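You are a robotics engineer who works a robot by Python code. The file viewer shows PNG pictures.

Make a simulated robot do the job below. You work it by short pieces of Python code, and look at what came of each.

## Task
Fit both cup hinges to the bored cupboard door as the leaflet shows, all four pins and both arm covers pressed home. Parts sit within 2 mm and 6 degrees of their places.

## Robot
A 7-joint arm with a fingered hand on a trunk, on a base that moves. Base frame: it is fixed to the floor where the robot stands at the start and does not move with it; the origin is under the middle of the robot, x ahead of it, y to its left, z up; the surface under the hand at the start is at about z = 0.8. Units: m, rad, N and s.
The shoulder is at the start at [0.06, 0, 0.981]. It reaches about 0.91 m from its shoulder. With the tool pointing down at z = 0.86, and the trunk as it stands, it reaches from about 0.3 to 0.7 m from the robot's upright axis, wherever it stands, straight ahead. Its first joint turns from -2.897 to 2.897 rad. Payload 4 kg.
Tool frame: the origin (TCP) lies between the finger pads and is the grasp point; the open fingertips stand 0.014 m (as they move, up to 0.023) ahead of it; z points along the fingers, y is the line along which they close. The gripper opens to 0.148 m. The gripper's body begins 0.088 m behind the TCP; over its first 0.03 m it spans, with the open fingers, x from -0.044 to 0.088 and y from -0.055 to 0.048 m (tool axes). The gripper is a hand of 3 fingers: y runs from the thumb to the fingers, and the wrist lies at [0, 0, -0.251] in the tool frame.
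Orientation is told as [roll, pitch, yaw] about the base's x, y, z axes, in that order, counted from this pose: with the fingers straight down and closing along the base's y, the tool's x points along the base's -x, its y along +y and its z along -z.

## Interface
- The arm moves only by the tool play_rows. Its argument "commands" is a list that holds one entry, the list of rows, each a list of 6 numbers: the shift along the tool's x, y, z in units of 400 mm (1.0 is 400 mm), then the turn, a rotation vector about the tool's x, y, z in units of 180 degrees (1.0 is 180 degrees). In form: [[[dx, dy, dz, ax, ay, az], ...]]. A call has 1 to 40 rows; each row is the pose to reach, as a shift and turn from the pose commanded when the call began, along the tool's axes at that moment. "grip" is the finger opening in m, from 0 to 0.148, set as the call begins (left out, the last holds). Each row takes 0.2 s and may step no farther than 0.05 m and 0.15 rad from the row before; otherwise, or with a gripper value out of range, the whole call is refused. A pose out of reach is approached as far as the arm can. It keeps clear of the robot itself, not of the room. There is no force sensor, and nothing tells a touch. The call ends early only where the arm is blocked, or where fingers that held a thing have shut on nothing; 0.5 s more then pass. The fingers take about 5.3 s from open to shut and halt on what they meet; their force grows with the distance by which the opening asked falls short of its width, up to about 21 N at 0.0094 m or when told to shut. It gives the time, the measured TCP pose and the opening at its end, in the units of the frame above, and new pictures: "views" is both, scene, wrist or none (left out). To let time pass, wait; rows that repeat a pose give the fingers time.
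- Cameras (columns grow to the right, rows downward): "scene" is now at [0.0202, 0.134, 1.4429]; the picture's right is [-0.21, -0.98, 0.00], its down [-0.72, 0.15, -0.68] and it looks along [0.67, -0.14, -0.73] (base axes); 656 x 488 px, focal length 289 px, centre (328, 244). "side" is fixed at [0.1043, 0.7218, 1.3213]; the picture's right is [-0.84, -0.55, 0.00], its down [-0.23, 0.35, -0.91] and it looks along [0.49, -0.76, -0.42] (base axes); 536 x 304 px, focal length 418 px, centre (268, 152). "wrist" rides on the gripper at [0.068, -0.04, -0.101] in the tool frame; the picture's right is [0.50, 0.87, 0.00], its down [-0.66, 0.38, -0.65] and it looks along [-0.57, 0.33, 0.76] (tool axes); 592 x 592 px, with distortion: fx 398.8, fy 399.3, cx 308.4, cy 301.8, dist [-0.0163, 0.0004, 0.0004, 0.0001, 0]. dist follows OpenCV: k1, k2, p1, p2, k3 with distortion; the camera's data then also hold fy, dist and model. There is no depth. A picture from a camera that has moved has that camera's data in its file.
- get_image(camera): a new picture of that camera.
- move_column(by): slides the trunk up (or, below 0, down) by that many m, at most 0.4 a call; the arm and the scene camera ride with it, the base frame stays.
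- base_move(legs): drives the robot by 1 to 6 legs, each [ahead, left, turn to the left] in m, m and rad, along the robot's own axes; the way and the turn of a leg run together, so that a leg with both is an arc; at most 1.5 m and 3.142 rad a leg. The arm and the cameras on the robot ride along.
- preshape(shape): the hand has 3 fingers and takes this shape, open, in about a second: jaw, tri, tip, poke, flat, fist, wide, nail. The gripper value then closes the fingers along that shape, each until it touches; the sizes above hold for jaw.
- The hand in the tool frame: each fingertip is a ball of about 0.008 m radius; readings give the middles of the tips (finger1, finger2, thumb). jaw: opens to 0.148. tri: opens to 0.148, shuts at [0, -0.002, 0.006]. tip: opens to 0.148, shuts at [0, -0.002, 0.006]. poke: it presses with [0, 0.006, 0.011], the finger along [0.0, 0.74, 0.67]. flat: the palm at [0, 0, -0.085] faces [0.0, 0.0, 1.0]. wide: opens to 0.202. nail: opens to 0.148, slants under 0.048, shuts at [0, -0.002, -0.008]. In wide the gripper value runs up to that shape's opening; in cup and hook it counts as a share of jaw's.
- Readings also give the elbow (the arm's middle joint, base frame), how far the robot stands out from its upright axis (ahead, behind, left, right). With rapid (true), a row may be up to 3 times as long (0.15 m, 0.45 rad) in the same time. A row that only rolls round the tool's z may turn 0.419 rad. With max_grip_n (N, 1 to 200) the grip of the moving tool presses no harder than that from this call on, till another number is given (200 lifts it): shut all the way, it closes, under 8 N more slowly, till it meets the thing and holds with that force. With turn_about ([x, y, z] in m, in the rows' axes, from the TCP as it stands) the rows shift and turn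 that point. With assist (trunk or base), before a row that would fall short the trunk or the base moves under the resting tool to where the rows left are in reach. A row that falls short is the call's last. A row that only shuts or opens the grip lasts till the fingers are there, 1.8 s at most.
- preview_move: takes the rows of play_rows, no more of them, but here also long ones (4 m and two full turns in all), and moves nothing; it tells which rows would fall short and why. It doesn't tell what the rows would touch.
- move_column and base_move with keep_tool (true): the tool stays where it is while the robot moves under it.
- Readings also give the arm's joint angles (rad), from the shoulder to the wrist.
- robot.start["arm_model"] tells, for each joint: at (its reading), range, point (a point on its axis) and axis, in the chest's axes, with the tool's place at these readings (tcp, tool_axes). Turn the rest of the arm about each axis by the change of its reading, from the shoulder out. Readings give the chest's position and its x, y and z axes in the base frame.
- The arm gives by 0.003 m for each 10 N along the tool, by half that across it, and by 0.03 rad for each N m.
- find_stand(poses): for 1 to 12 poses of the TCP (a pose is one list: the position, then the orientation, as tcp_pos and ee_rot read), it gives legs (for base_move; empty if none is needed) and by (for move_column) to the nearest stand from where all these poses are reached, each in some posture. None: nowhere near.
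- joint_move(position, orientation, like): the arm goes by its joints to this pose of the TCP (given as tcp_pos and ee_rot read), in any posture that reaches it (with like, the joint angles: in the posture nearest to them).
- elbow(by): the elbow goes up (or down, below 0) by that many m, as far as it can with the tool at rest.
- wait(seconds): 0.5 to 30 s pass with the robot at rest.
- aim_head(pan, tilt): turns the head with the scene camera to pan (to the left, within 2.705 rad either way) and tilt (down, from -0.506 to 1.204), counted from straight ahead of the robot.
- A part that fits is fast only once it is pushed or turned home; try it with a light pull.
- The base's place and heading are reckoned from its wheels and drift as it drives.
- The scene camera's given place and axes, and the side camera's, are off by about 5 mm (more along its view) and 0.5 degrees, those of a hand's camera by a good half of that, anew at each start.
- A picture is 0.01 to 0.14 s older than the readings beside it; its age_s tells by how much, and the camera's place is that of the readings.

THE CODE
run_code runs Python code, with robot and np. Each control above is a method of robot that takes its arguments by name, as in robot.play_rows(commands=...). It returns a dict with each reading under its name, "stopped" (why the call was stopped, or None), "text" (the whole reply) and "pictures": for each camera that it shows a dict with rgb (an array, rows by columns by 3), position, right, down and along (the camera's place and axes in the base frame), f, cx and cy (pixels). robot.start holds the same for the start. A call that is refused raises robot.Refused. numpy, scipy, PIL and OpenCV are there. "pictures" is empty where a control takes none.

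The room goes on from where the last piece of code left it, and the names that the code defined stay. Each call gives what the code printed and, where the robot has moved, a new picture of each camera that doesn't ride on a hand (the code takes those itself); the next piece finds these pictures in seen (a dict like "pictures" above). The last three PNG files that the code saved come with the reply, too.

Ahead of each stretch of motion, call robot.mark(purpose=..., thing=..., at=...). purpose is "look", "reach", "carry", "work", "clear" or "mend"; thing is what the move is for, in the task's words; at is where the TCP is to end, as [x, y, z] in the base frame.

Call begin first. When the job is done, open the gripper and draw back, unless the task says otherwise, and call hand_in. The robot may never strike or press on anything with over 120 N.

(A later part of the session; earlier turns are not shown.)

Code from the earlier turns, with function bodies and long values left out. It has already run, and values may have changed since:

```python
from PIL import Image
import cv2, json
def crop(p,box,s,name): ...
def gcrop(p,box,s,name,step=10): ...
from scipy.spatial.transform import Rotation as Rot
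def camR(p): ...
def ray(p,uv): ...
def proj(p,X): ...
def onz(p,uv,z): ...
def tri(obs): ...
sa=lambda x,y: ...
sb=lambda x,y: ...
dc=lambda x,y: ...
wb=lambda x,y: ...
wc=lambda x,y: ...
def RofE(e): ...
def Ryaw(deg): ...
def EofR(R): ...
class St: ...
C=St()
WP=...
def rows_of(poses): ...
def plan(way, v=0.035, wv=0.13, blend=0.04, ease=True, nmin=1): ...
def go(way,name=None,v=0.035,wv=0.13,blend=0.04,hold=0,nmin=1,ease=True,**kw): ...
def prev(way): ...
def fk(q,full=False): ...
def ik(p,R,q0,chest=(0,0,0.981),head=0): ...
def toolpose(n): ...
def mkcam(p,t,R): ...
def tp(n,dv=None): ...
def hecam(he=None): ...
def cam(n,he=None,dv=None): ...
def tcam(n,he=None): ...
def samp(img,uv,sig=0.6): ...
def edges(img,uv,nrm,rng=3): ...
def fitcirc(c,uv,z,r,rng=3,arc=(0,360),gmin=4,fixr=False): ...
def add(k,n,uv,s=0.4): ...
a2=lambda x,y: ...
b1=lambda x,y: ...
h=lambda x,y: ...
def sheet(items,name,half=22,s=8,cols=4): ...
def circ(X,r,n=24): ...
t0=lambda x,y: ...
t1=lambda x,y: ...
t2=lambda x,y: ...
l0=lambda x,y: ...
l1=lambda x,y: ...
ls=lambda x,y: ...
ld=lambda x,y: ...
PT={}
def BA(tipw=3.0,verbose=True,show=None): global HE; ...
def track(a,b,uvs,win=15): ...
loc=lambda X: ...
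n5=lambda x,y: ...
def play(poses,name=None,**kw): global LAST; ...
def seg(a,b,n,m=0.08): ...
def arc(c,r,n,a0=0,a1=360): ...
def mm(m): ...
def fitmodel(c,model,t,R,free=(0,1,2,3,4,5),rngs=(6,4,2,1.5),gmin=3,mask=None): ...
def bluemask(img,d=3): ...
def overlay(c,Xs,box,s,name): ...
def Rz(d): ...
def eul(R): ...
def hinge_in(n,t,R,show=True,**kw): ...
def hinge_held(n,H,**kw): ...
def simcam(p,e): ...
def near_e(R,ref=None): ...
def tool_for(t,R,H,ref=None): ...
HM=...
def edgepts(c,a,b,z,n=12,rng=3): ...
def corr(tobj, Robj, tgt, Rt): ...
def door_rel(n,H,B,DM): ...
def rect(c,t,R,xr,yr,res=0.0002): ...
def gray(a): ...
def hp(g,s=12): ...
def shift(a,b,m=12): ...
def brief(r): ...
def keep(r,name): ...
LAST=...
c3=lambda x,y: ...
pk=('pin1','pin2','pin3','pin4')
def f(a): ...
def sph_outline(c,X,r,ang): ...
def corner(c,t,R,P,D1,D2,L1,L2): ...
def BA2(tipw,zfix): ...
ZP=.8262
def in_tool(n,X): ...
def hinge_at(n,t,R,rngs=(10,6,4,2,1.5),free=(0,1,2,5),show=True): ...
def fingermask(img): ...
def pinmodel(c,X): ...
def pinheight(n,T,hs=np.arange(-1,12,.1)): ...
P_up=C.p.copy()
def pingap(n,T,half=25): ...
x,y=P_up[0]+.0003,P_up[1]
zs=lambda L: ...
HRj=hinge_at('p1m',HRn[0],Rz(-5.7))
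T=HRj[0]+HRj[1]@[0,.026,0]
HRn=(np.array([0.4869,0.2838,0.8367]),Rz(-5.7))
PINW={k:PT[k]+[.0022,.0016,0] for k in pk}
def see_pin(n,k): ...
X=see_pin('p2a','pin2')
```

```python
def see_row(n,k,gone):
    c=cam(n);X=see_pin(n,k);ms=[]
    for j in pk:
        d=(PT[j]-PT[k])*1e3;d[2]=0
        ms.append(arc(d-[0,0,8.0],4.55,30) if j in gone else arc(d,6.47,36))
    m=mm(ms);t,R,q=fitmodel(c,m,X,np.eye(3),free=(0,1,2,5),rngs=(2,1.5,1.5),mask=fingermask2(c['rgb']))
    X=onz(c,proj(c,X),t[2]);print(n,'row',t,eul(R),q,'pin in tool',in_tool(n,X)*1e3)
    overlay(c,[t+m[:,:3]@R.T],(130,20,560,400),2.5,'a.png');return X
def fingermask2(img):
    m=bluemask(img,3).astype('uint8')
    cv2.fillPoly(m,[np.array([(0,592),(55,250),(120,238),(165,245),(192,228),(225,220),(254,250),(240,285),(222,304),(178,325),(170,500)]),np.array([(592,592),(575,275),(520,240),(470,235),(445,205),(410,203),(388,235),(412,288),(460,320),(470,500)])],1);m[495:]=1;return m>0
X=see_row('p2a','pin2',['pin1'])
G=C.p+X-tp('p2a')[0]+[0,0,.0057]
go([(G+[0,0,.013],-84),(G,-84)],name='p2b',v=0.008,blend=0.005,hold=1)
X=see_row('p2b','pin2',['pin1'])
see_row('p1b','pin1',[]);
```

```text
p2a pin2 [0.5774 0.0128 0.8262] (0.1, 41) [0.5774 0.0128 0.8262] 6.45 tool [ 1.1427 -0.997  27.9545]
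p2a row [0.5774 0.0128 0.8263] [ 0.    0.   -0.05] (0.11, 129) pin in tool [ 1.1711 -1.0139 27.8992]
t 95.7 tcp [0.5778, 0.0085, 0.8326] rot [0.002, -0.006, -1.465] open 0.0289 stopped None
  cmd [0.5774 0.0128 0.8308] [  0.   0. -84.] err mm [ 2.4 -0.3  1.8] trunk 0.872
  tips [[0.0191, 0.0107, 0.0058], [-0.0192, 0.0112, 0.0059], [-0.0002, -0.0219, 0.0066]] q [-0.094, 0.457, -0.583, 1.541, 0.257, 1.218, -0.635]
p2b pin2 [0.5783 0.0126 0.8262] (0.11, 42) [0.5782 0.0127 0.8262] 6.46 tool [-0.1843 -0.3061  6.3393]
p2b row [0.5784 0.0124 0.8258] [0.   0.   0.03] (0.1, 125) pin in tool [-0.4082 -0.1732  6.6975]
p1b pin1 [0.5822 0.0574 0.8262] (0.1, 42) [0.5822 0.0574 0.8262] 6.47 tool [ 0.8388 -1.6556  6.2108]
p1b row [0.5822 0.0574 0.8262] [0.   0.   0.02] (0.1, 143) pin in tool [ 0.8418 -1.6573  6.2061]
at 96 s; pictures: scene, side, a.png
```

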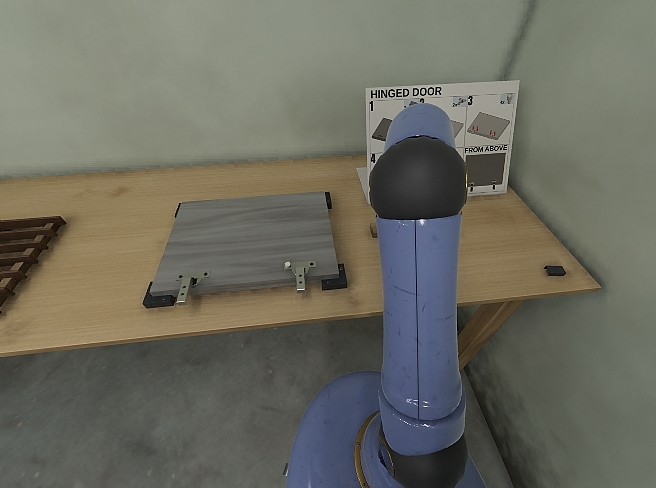

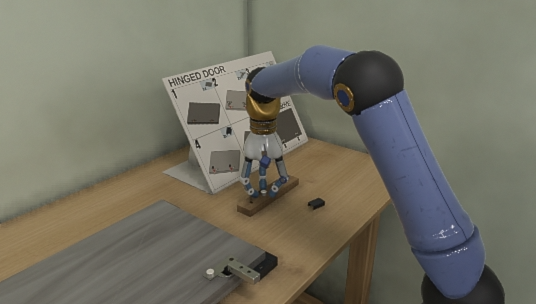

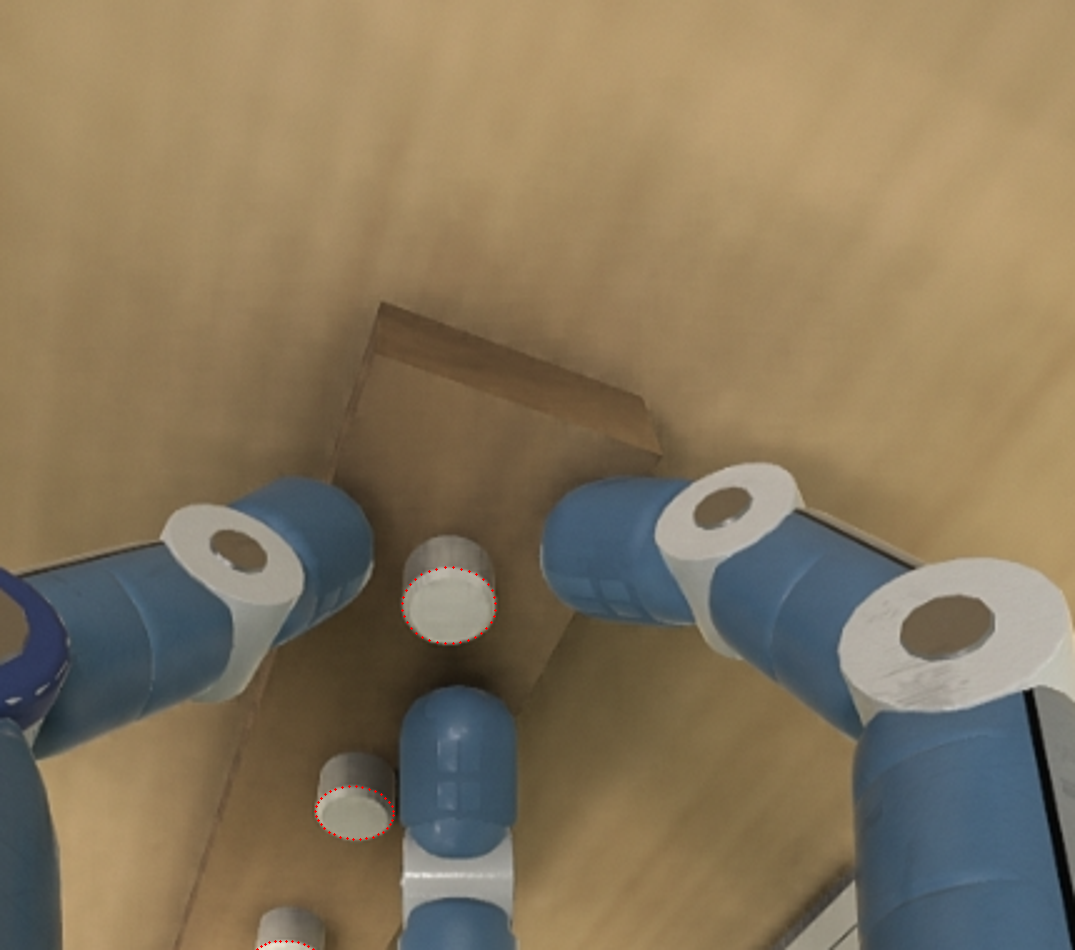

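```python
def pin_same(n,ref='p1d'):
    a=gray(WP[ref]['rgb'])[234:284,300:326];b=gray(WP[n]['rgb'])[234:284,300:326]
    s=shift(a,b,6);print(n,'pin vs ref dv,du,score',np.round(s,2));return s
play([(C.p,C.e)]*5,name='p2c',grip=0.0,max_grip_n=6)
T=HRn[0]+HRn[1]@[0,-.026,0]
robot.mark(purpose='carry',thing='second pin to the right hinge',at=[T[0],T[1],0.856])
if 0.0085<LAST['opening']<0.013:
    ps=[(C.p+[0,0,d],C.e) for d in (.003,.009,.017)]
    sv=C.p.copy();C.p=ps[-1][0];ps+=plan([(sv+[0,0,.056],-84),((T[0],T[1],0.888),-84),((T[0]-.0008,T[1]+.0004,0.873),-84)],v=0.035,blend=0.03);C.p=sv
    play(ps+[ps[-1]],name='p2e')
    pin_same('p2e')
    HMr=np.vstack([HM[:66],HM[96:126]]);HMl=HM[:96]
    def hinge_at(n,t,R,rngs=(8,5,3,2,1.5),free=(0,1,2,5),show=True,m=None):
        m=HM[:-32] if m is None else m
        c=cam(n);t,R,q=fitmodel(c,m,t,R,free=free,rngs=rngs,mask=fingermask(c['rgb']));print(n,'hinge',t,eul(R),q)
        if show: overlay(c,[t+HM[:,:3]@R.T],(130,60,490,360),3.3,'a.png')
        return t,R
    HRj=hinge_at('p2e',*HRn,m=np.vstack([HMr,HM[-32:]]));T=HRj[0]+HRj[1]@[0,-.026,0];print(in_tool('p2e',T)*1e3)
    sheet([(WP[n]['rgb'],(312,245),[]) for n in ('p1e','p2e')],'c.png',45,7)
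```

```text
t 97.9 tcp [0.5778, 0.0085, 0.8321] rot [0.0, -0.006, -1.465] open 0.0105 stopped None
  cmd [0.5774 0.0128 0.8308] [  0.   0. -84.] err mm [ 2.4 -0.3  1.3] trunk 0.8719
  tips [[0.0113, 0.0062, 0.0058], [-0.0098, 0.0062, 0.0055], [-0.0001, -0.0119, 0.0054]] q [-0.094, 0.457, -0.583, 1.541, 0.257, 1.218, -0.635]
t 101.1 tcp [0.4816, 0.2542, 0.8734] rot [0.0, -0.007, -1.465] open 0.009 stopped None
  cmd [0.4835 0.2583 0.873 ] [  0.   0. -84.] err mm [ 0.1 -0.1  0.4] trunk 0.8715
  tips [[0.01, 0.0064, 0.0045], [-0.0113, 0.0061, 0.0044], [-0.0001, -0.0123, 0.0063]] q [-0.635, 0.061, -0.407, 1.88, 0.019, 1.208, 0.117]
p2e pin vs ref dv,du,score [nan nan  0.]
p2e hinge [0.4871 0.2841 0.8361] [ 0.    0.   -5.69] (0.1, 110)
[ 0.0019  1.5813 37.1591]
at 101 s; pictures: scene, side, a.png, c.png
```

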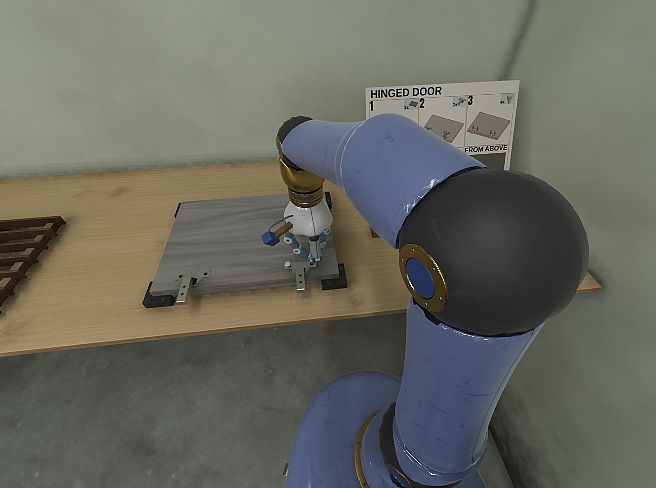

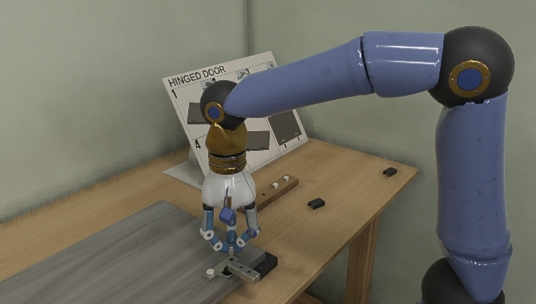

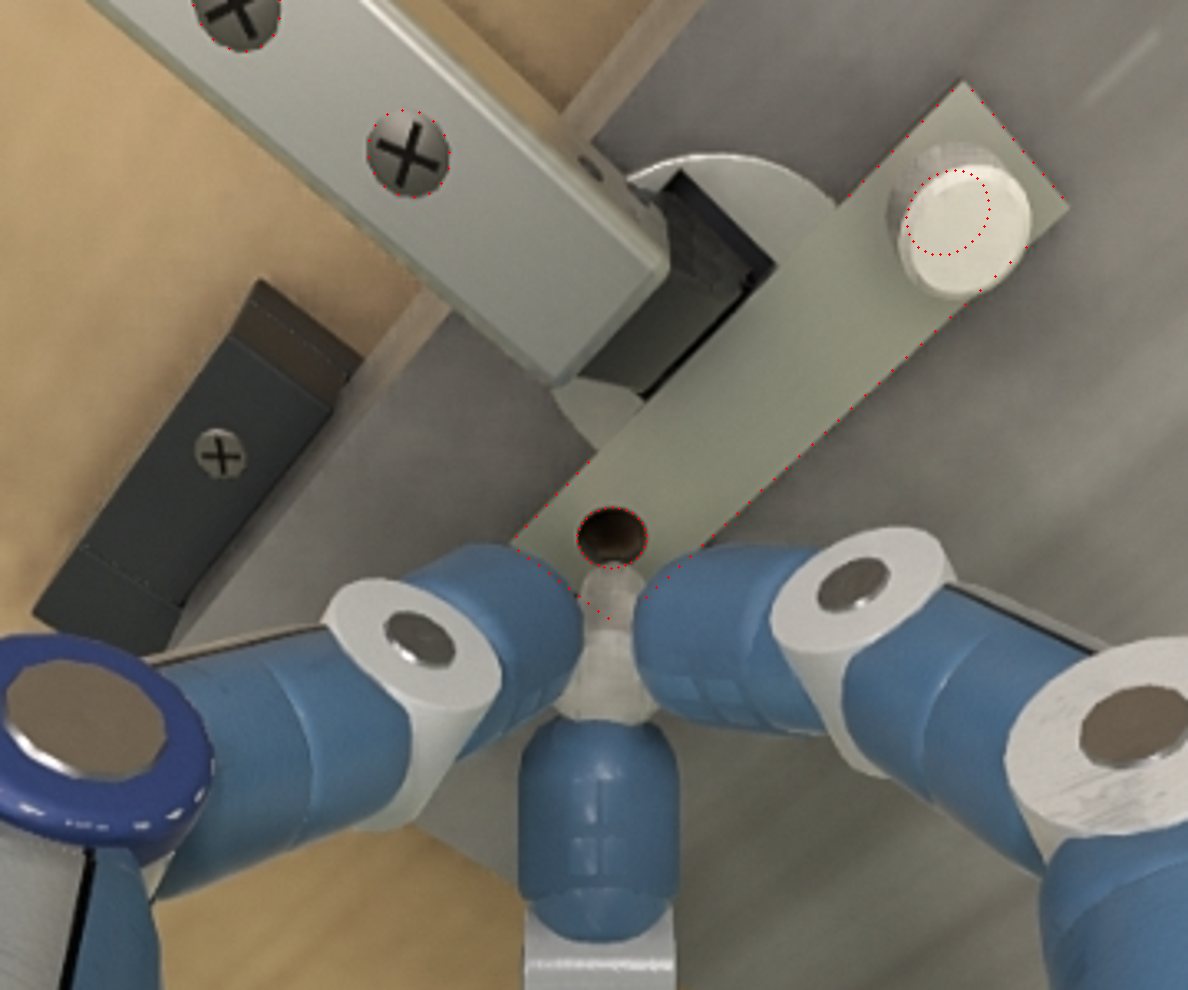

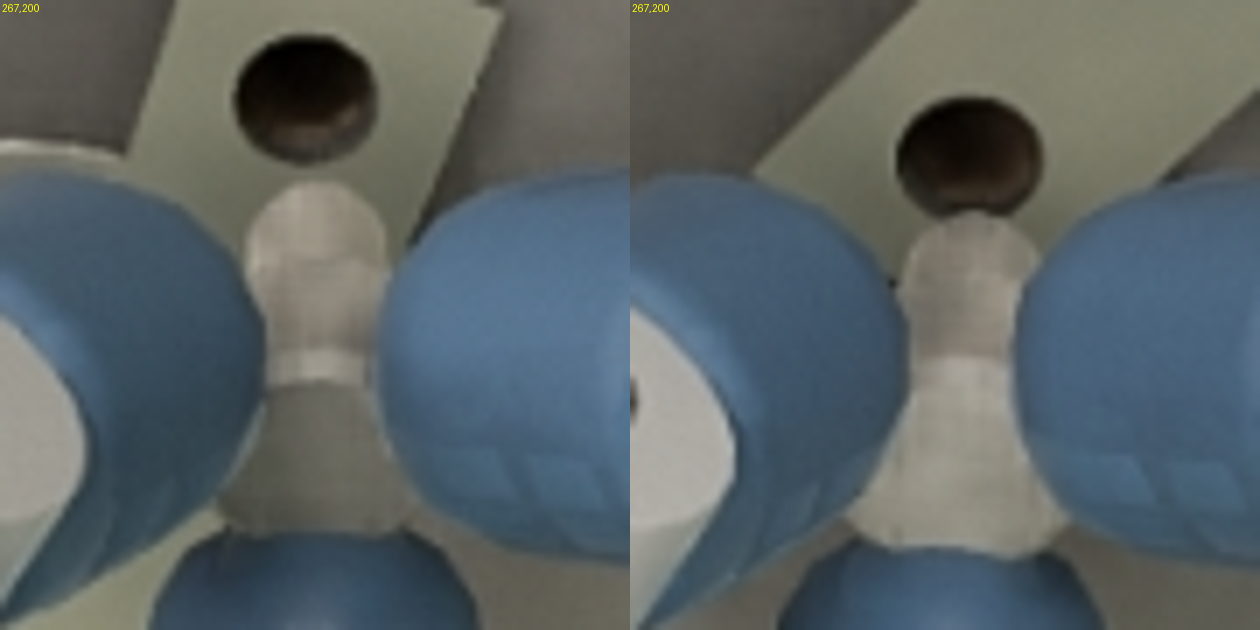

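```python
def enh(img,box):
    a=img[box[1]:box[3],box[0]:box[2]].astype(float);g=a[...,0];m=~bluemask(img,0)[box[1]:box[3],box[0]:box[2]]
    v=g[20:60,17:28];lo,hi=np.percentile(v,1)-15,np.percentile(v,99)+10
    return np.clip((np.repeat(g[...,None],3,2)-lo)/(hi-lo)*255,0,255).astype('uint8')
def pinsheet(ns,name='c.png'):
    Image.fromarray(np.hstack([cv2.resize(enh(WP[n]['rgb'],(290,218,338,286)),None,fx=8,fy=8,interpolation=cv2.INTER_CUBIC) for n in ns])).save(name)
def avg_pic(n,k=6):
    ims=[robot.get_image(camera='wrist')['pictures']['wrist']['rgb'].astype(float) for i in range(k)]
    WP[n]['rgb']=np.clip(np.mean(ims,0)+.5,0,255).astype('uint8')
avg_pic('p2e')
pinsheet(['p1e','p2c','p2e'])
for n in ('p1c','p1d','p1e','p2c','p2e'):
    g=WP[n]['rgb'][:,:,0].astype(float);u0=312 if n[1]=='1' else 314
    pr=g[220:285,u0-2:u0+3].mean(1);d=np.diff(pr);out=[]
    for i in range(1,len(d)-1):
        if abs(d[i])>2.5 and abs(d[i])>=abs(d[i-1]) and abs(d[i])>abs(d[i+1]): out.append((round(221+i+(d[i-1]-d[i+1])/(2*(d[i-1]-2*d[i]+d[i+1])),1),int(d[i])))
    print(n,[(float(a),b) for a,b in out])
```

```text
p1c [(226.1, -3), (231.1, -3), (237.0, 33), (241.9, 3), (249.8, 40), (254.0, -34), (256.0, 3), (259.9, -2), (271.2, -4), (276.1, -26)]
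p1d [(223.0, 21), (227.8, 46), (235.0, -2), (236.9, 12), (243.1, -3), (249.8, 15), (254.0, -40), (271.2, -5), (276.1, -31)]
p1e [(223.4, 27), (226.1, 26), (236.8, -11), (240.1, 3), (245.3, -3), (247.2, -4), (250.0, 19), (254.2, -36), (271.1, -4), (276.0, -21)]
p2c [(227.3, -2), (239.2, 29), (241.9, -5), (248.9, 3), (252.0, 19), (259.0, -5), (269.8, -2), (278.9, -30)]
p2e [(226.2, 13), (230.4, 41), (234.2, 5), (238.9, 4), (242.9, -2), (251.0, 23), (258.8, -3), (268.3, -3), (278.3, -45)]
at 101 s; pictures: c.png
```

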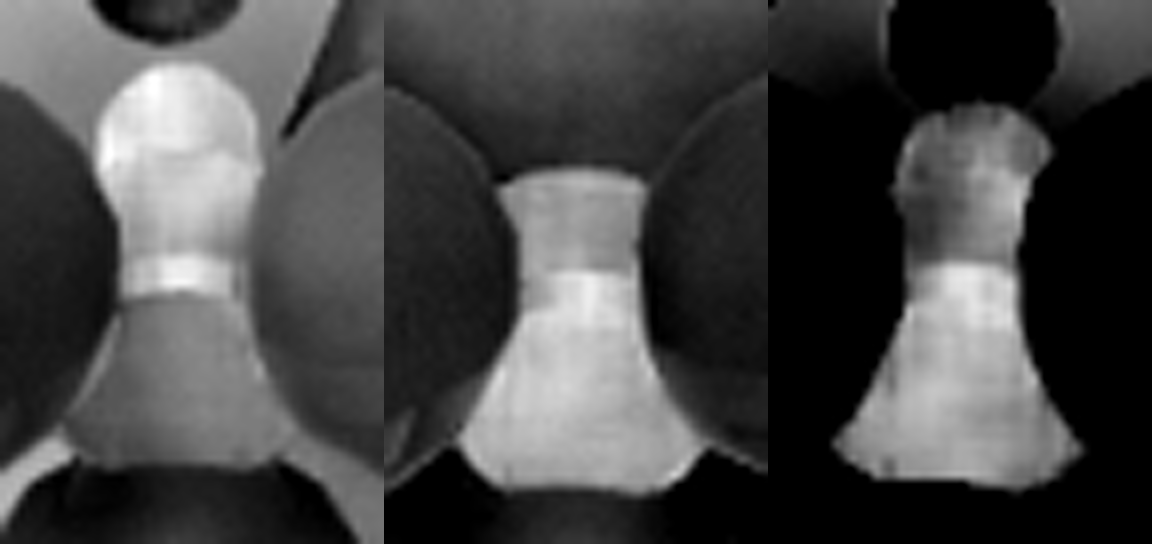

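```python
def pin_cmd(n,T,tip,top):
    # command that stands the pin upright with its head's underside on T
    t,R=tp(n);a=np.array([tip[0],tip[1],26.])/1e3;b=np.array([top[0],top[1],6.])/1e3;ax=(a-b)/np.linalg.norm(a-b)
    und=b+ax*.0085;w=R@ax;v=np.cross(w,[0,0,-1.])
    if np.linalg.norm(v)<0.015: v=v*0;und=np.r_[a[:2],.0145]
    dR=Rot.from_rotvec(v).as_matrix();return corr(t+R@und,np.eye(3),T,dR)
PS,e=pin_cmd('p2e',T,(-0.28,1.64),(-0.16,0.64));print(PS,np.degrees(e))
robot.mark(purpose='work',thing='second pin into the right hinge',at=PS.tolist())
go([(PS+[0,0,.016],e),(PS+[0,0,.004],e)],name='p2f',v=0.0025,wv=0.02,ease=False,blend=0.002,hold=1)
MR=np.vstack([HM[:66],HM[-32:]])
HRj=hinge_at('p2f',*HRn,m=MR);T=HRj[0]+HRj[1]@[0,-.026,0];print(in_tool('p2f',T)*1e3)
def pinprof(n,u0=313):
    g=WP[n]['rgb'][:,:,0].astype(float);pr=g[220:285,u0-2:u0+3].mean(1);d=np.diff(pr);out=[]
    for i in range(1,len(d)-1):
        if abs(d[i])>3.5 and abs(d[i])>=abs(d[i-1]) and abs(d[i])>abs(d[i+1]): out.append((float(round(221+i+(d[i-1]-d[i+1])/(2*(d[i-1]-2*d[i]+d[i+1])),1)),int(d[i])))
    print(n,out)
pinprof('p2f',314)
sheet([(WP[n]['rgb'],(312,245),[]) for n in ('p2e','p2f')],'c.png',45,7)
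crop(robot.get_image(camera='side')['pictures']['side'],(190,225,270,285),12,'b.png')
```

```text
[0.4847 0.2584 0.8503] [ -2.8443   0.6103 -84.0152]
t 103.0 tcp [0.4828, 0.2539, 0.8576] rot [-0.045, 0.008, -1.467] open 0.0099 stopped None
  cmd [0.4847 0.2584 0.8543] [ -2.8443   0.6103 -84.0152] err mm [ 0.1 -0.5  3.3] trunk 0.8715
  tips [[0.0111, 0.0058, 0.0047], [-0.0098, 0.0053, 0.0051], [-0.0001, -0.0123, 0.0063]] q [-0.611, 0.117, -0.412, 1.873, 0.065, 1.21, 0.072]
p2f hinge [0.4869 0.2835 0.8369] [ 0.    0.   -5.85] (0.1, 68)
[-0.7142  0.6323 20.698 ]
p2f [(235.9, -15), (240.1, 19), (252.1, 35), (256.6, 12), (259.0, -5), (275.6, -3), (279.8, -46)]
at 103 s; pictures: scene, side, a.png, c.png, b.png
```

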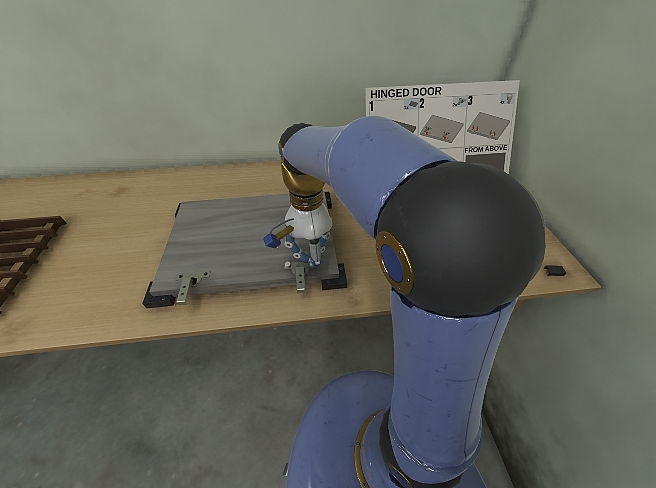

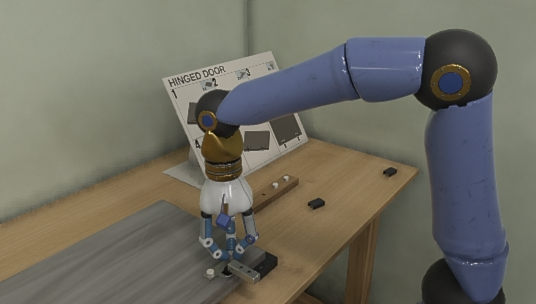

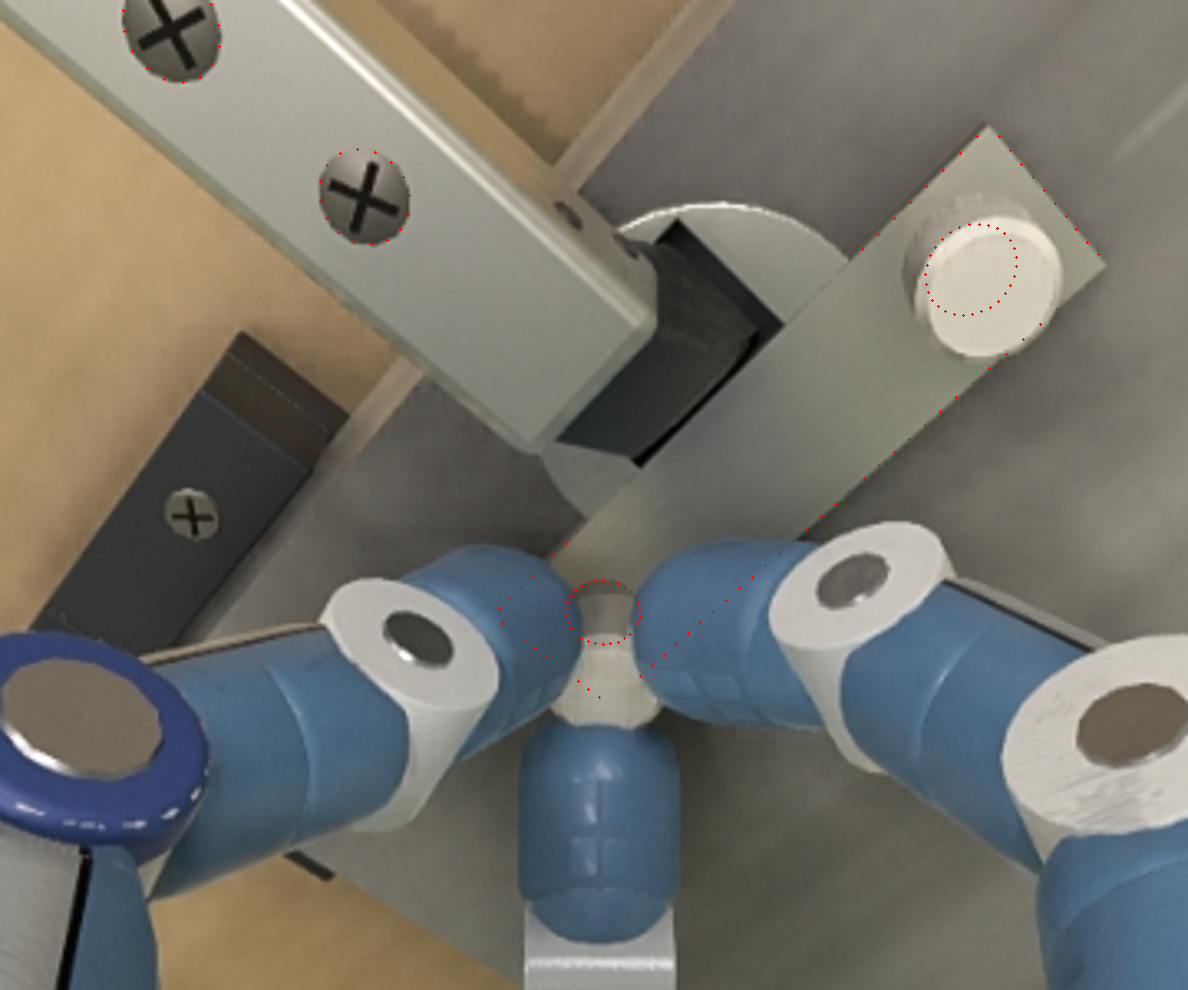

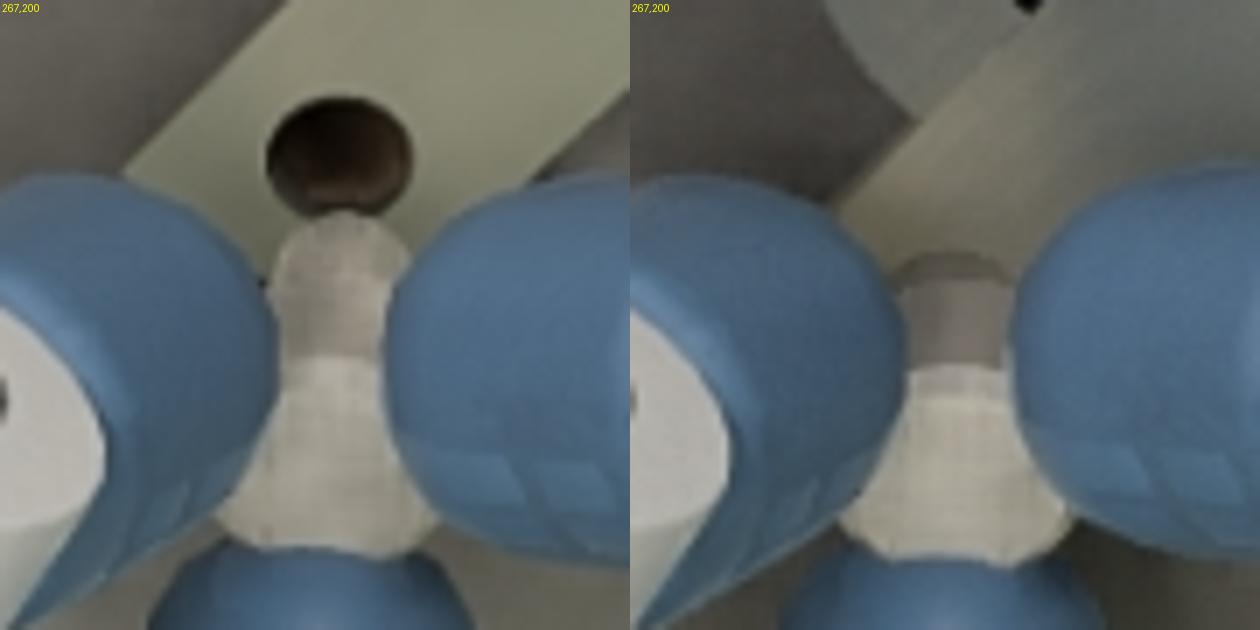

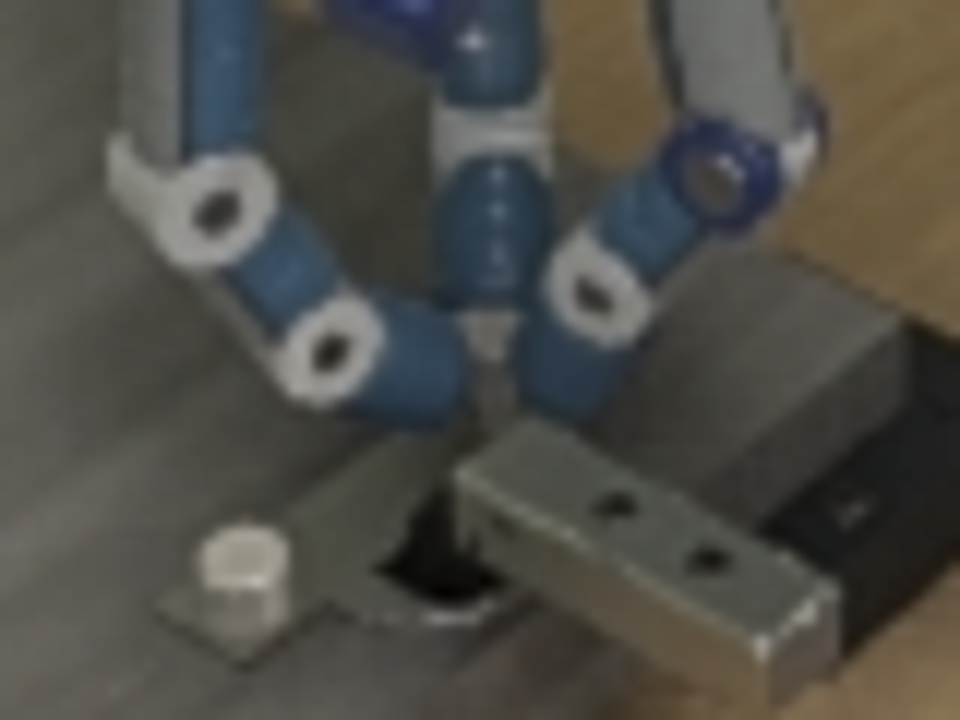

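```python
def release_over(n,T,yaw,name):
    t,R=tp(n);p0=C.p.copy();e0=C.e.copy();e1=np.array([0,0,np.radians(yaw)])
    p1=np.r_[p0[:2]+(T-t)[:2],p0[2]+.015]
    play([(p0+[0,0,.002],e0),(p0+[0,0,.003],e0)]+[(p0+[0,0,.003]+(p1-p0-[0,0,.003])*a,e0+(e1-e0)*a) for a in (.15,.5,.85,1)],name=name,grip=0.019)
release_over('p2f',T,-84,'p2g')
HRj=hinge_at('p2g',*HRn,m=MR);T=HRj[0]+HRj[1]@[0,-.026,0];print(in_tool('p2g',T)*1e3);hh,Pp=pinheight('p2g',T)
sheet([(WP['p2g']['rgb'],(312,235),proj(cam('p2g'),Pp))],'c.png',45,7)
```

```text
t 104.7 tcp [0.4829, 0.2528, 0.87] rot [-0.003, -0.005, -1.465] open 0.0191 stopped None
  cmd [0.4845 0.2578 0.8693] [  0.   0. -84.] err mm [ 0.4 -1.   0.7] trunk 0.8714
  tips [[0.015, 0.0087, 0.006], [-0.0145, 0.0081, 0.0062], [0.0004, -0.0171, 0.0062]] q [-0.627, 0.072, -0.403, 1.881, 0.024, 1.199, 0.11]
p2g hinge [0.4871 0.2841 0.8365] [ 0.    0.   -5.71] (0.1, 84)
[ 0.8191  0.1308 33.1043]
p2g pin underside above seat mm 6.4 [np.float64(6.4), np.float64(6.5), np.float64(6.3)]
at 105 s; pictures: scene, side, a.png, c.png
```

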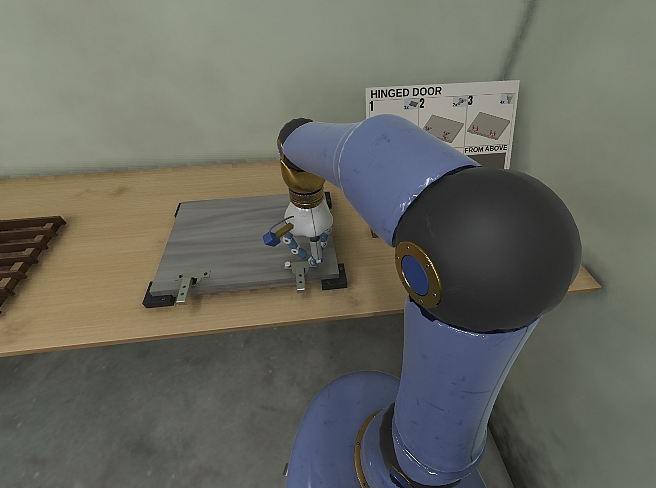

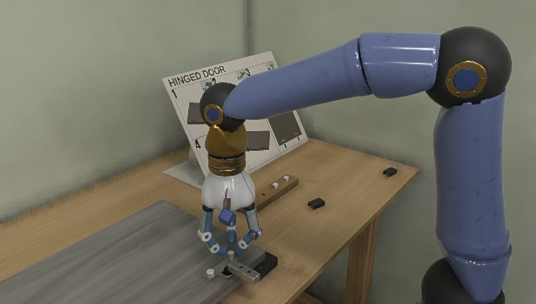

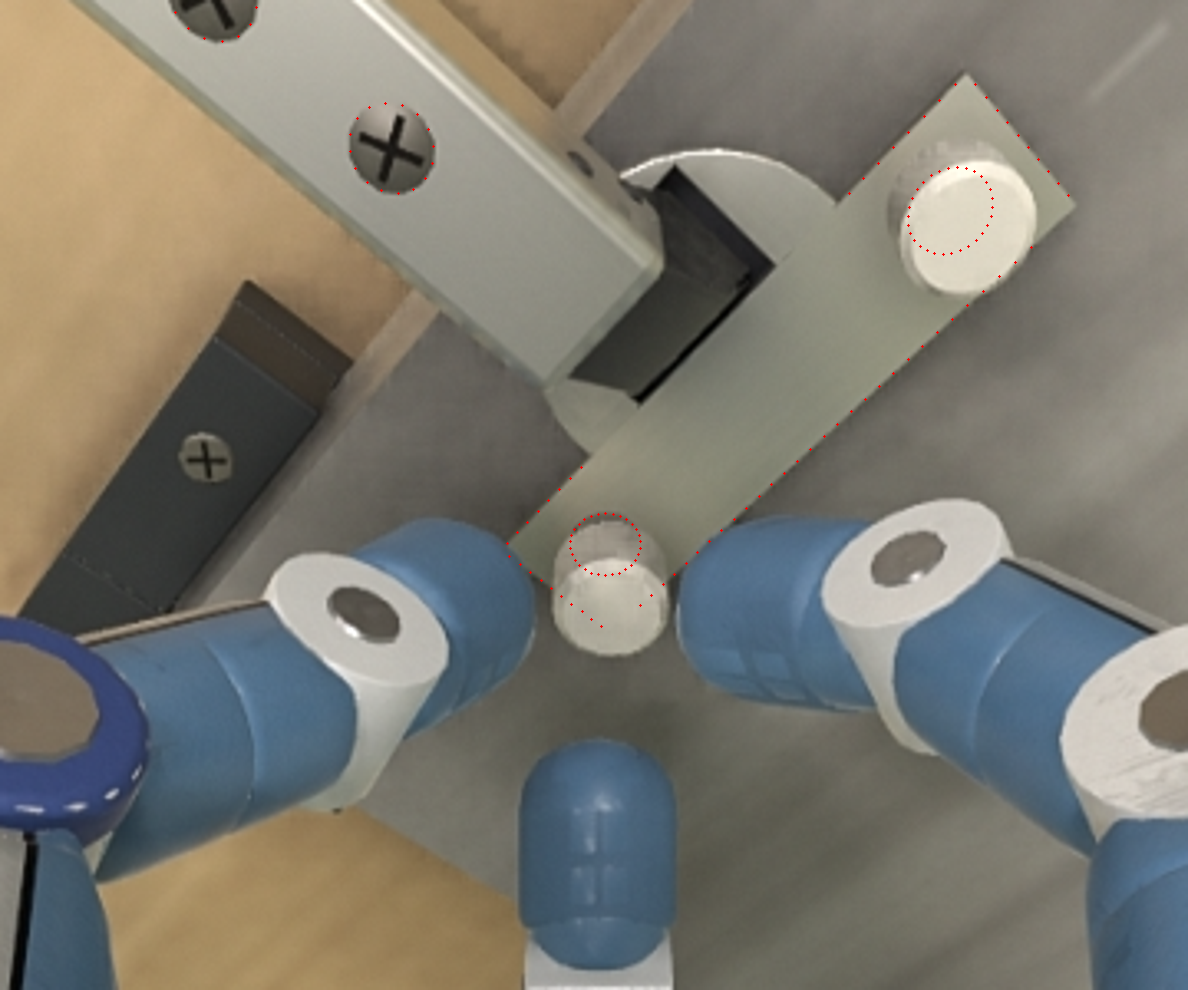

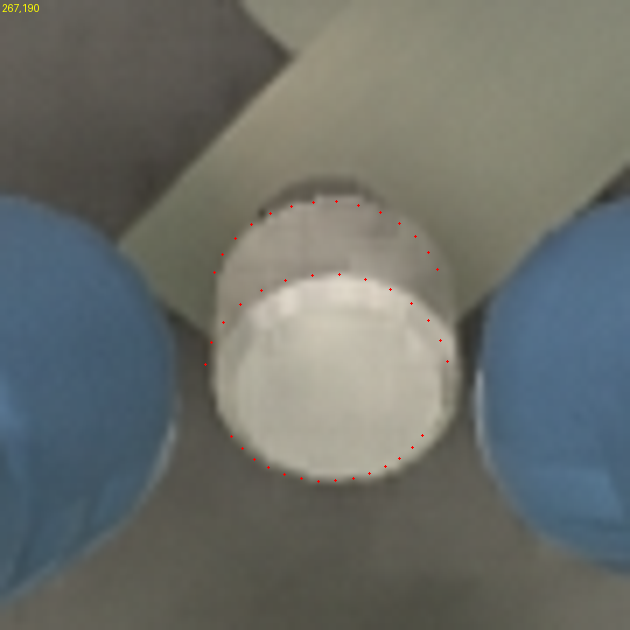

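```python
def press_pin(n,T,name):
    d=in_tool(n,T);p0=C.p+RofE(C.e)@[d[0],d[1],0];D=d[2]-.0221+.0105
    play([(p0,C.e)]*3+[(p0-[0,0,x],C.e) for x in np.linspace(.002,D,8)]+[(p0-[0,0,D],C.e)],name=name,grip=0.0,max_grip_n=200)
press_pin('p2g',T,'p2h')
HRj=hinge_at('p2h',*HRn,m=MR);T=HRj[0]+HRj[1]@[0,-.026,0];print(in_tool('p2h',T)*1e3);pingap('p2h',T)
sheet([(WP[n]['rgb'],(312,230),[]) for n in ('p1k','p2h')],'c.png',30,10)
```

```text
t 107.8 tcp [0.4842, 0.2542, 0.8586] rot [0.003, -0.004, -1.467] open 0.0 stopped None
  cmd [0.4845 0.2587 0.8478] [  0.   0. -84.] err mm [ 1.7 -0.5 10.8] trunk 0.8726
  tips [[0.0061, 0.0044, 0.0061], [-0.0062, 0.0042, 0.0045], [-0.0004, -0.0056, 0.0058]] q [-0.621, 0.082, -0.4, 1.906, 0.031, 1.157, 0.105]
p2h hinge [0.4872 0.2835 0.837 ] [ 0.    0.   -5.71] (0.1, 71)
[-0.511  -0.8391 21.9808]
p2h gap under head mm 5.9
at 108 s; pictures: scene, side, a.png, c.png
```

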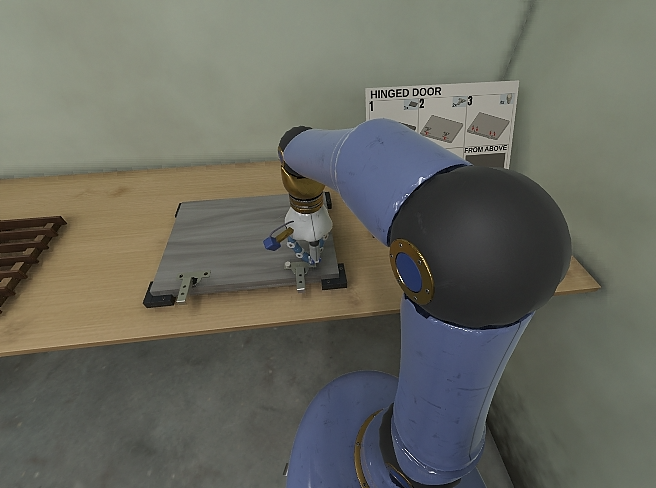

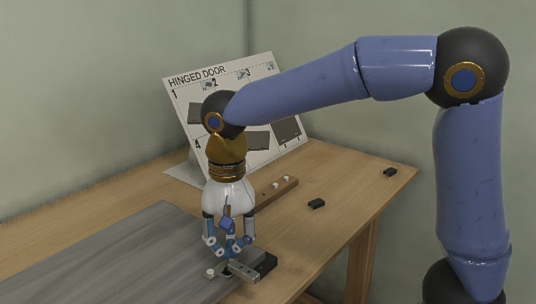

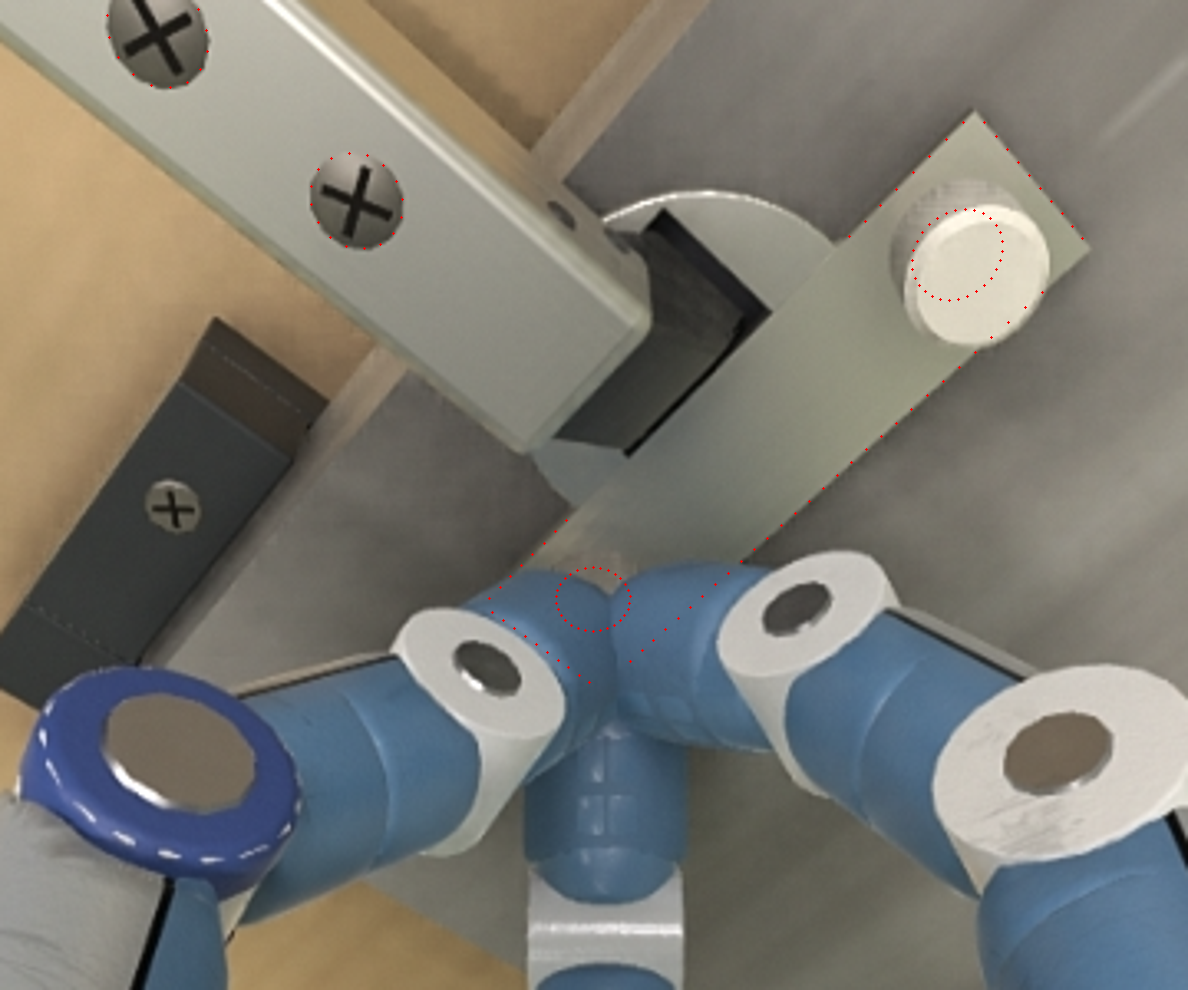

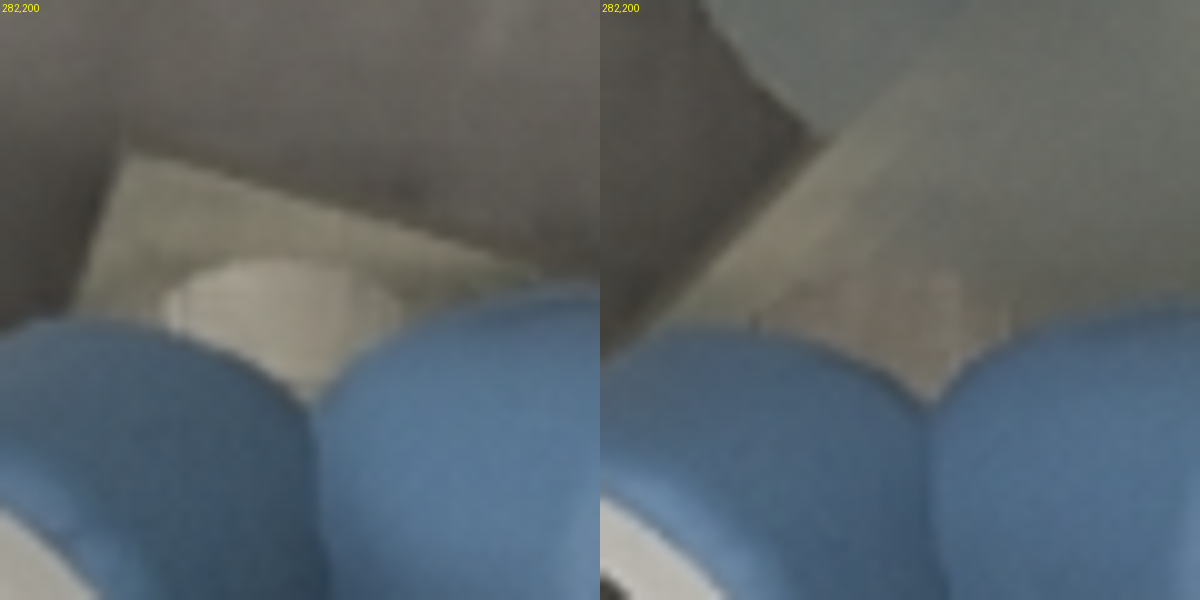

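```python
def pull_pin(pre,HH,yy,m):
    x,y,z=C.p;zs=lambda L:[((x,y,z+d),C.e) for d in L]   # z+0.0105 is the height of contact with the head
    play(zs([.006,.0125]))
    play(zs([.0125,.0125,.012,.008,.004,.0022]),name=pre+'l',grip=0.021)
    Hj=hinge_at(pre+'l',*HH,m=m,show=False);T=Hj[0]+Hj[1]@[0,yy,0];print('>>',in_tool(pre+'l',T)*1e3);pinheight(pre+'l',T)
    play(zs([.0022]*3),name=pre+'l2',grip=0.0,max_grip_n=7)
    play(zs([.0036,.005,.005]),name=pre+'m')
    Hj=hinge_at(pre+'m',*HH,m=m);T=Hj[0]+Hj[1]@[0,yy,0];print('>>',in_tool(pre+'m',T)*1e3);hh,Pp=pinheight(pre+'m',T)
    m0=pinmodel(cam(pre+'m'),T)[:,:3]
    sheet([(WP[pre+'l']['rgb'],(312,245),[]),(WP[pre+'l2']['rgb'],(312,245),[]),(WP[pre+'m']['rgb'],(312,245),proj(cam(pre+'m'),T+m0))],'c.png',40,6)
pull_pin('p2',HRn,-.026,MR)
```

```text
t 108.5 tcp [0.4841, 0.2541, 0.859] rot [-0.003, -0.005, -1.466] open 0.0 stopped None
  cmd [0.4845 0.2587 0.8603] [  0.   0. -84.] err mm [ 1.6 -0.6 -1.3] trunk 0.8707
  tips [[0.0061, 0.0044, 0.0061], [-0.0062, 0.0042, 0.0045], [-0.0004, -0.0056, 0.0058]] q [-0.621, 0.08, -0.398, 1.902, 0.03, 1.169, 0.106]
t 110.8 tcp [0.4837, 0.2532, 0.8519] rot [-0.001, -0.005, -1.466] open 0.0214 stopped None
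  cmd [0.4845 0.2587 0.85  ] [  0.   0. -84.] err mm [ 1.2 -1.5  1.9] trunk 0.8716
  tips [[0.0154, 0.0086, 0.0057], [-0.0157, 0.009, 0.005], [-0.0001, -0.0177, 0.0065]] q [-0.618, 0.087, -0.396, 1.922, 0.033, 1.143, 0.105]
p2l hinge [0.4873 0.2834 0.837 ] [ 0.    0.   -5.77] (0.1, 71)
>> [ 0.1434 -0.5782 14.5338]
p2l pin underside above seat mm -0.0 [np.float64(-0.4), np.float64(0.1), np.float64(-0.0)]
t 112.3 tcp [0.4834, 0.2534, 0.8516] rot [-0.003, -0.005, -1.466] open 0.0113 stopped None
  cmd [0.4845 0.2587 0.85  ] [  0.   0. -84.] err mm [ 0.9 -1.3  1.6] trunk 0.8715
  tips [[0.0108, 0.0058, 0.005], [-0.0108, 0.0063, 0.0052], [0.0003, -0.012, 0.0048]] q [-0.62, 0.087, -0.396, 1.922, 0.031, 1.143, 0.105]
t 113.3 tcp [0.4826, 0.253, 0.8537] rot [-0.003, -0.005, -1.466] open 0.0089 stopped None
  cmd [0.4845 0.2587 0.8528] [  0.   0. -84.] err mm [ 0.1 -1.7  0.9] trunk 0.8716
  tips [[0.0089, 0.0047, 0.0053], [-0.0093, 0.0047, 0.005], [0.0003, -0.0101, 0.0056]] q [-0.618, 0.084, -0.396, 1.915, 0.03, 1.152, 0.106]
p2m hinge [0.4867 0.2841 0.8357] [ 0.    0.   -6.21] (0.11, 67)
>> [ 0.1738 -0.2726 17.5768]
p2m pin underside above seat mm 0.6 [np.float64(0.6), np.float64(1.2), np.float64(-0.2)]
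at 113 s; pictures: scene, side, a.png, c.png
```

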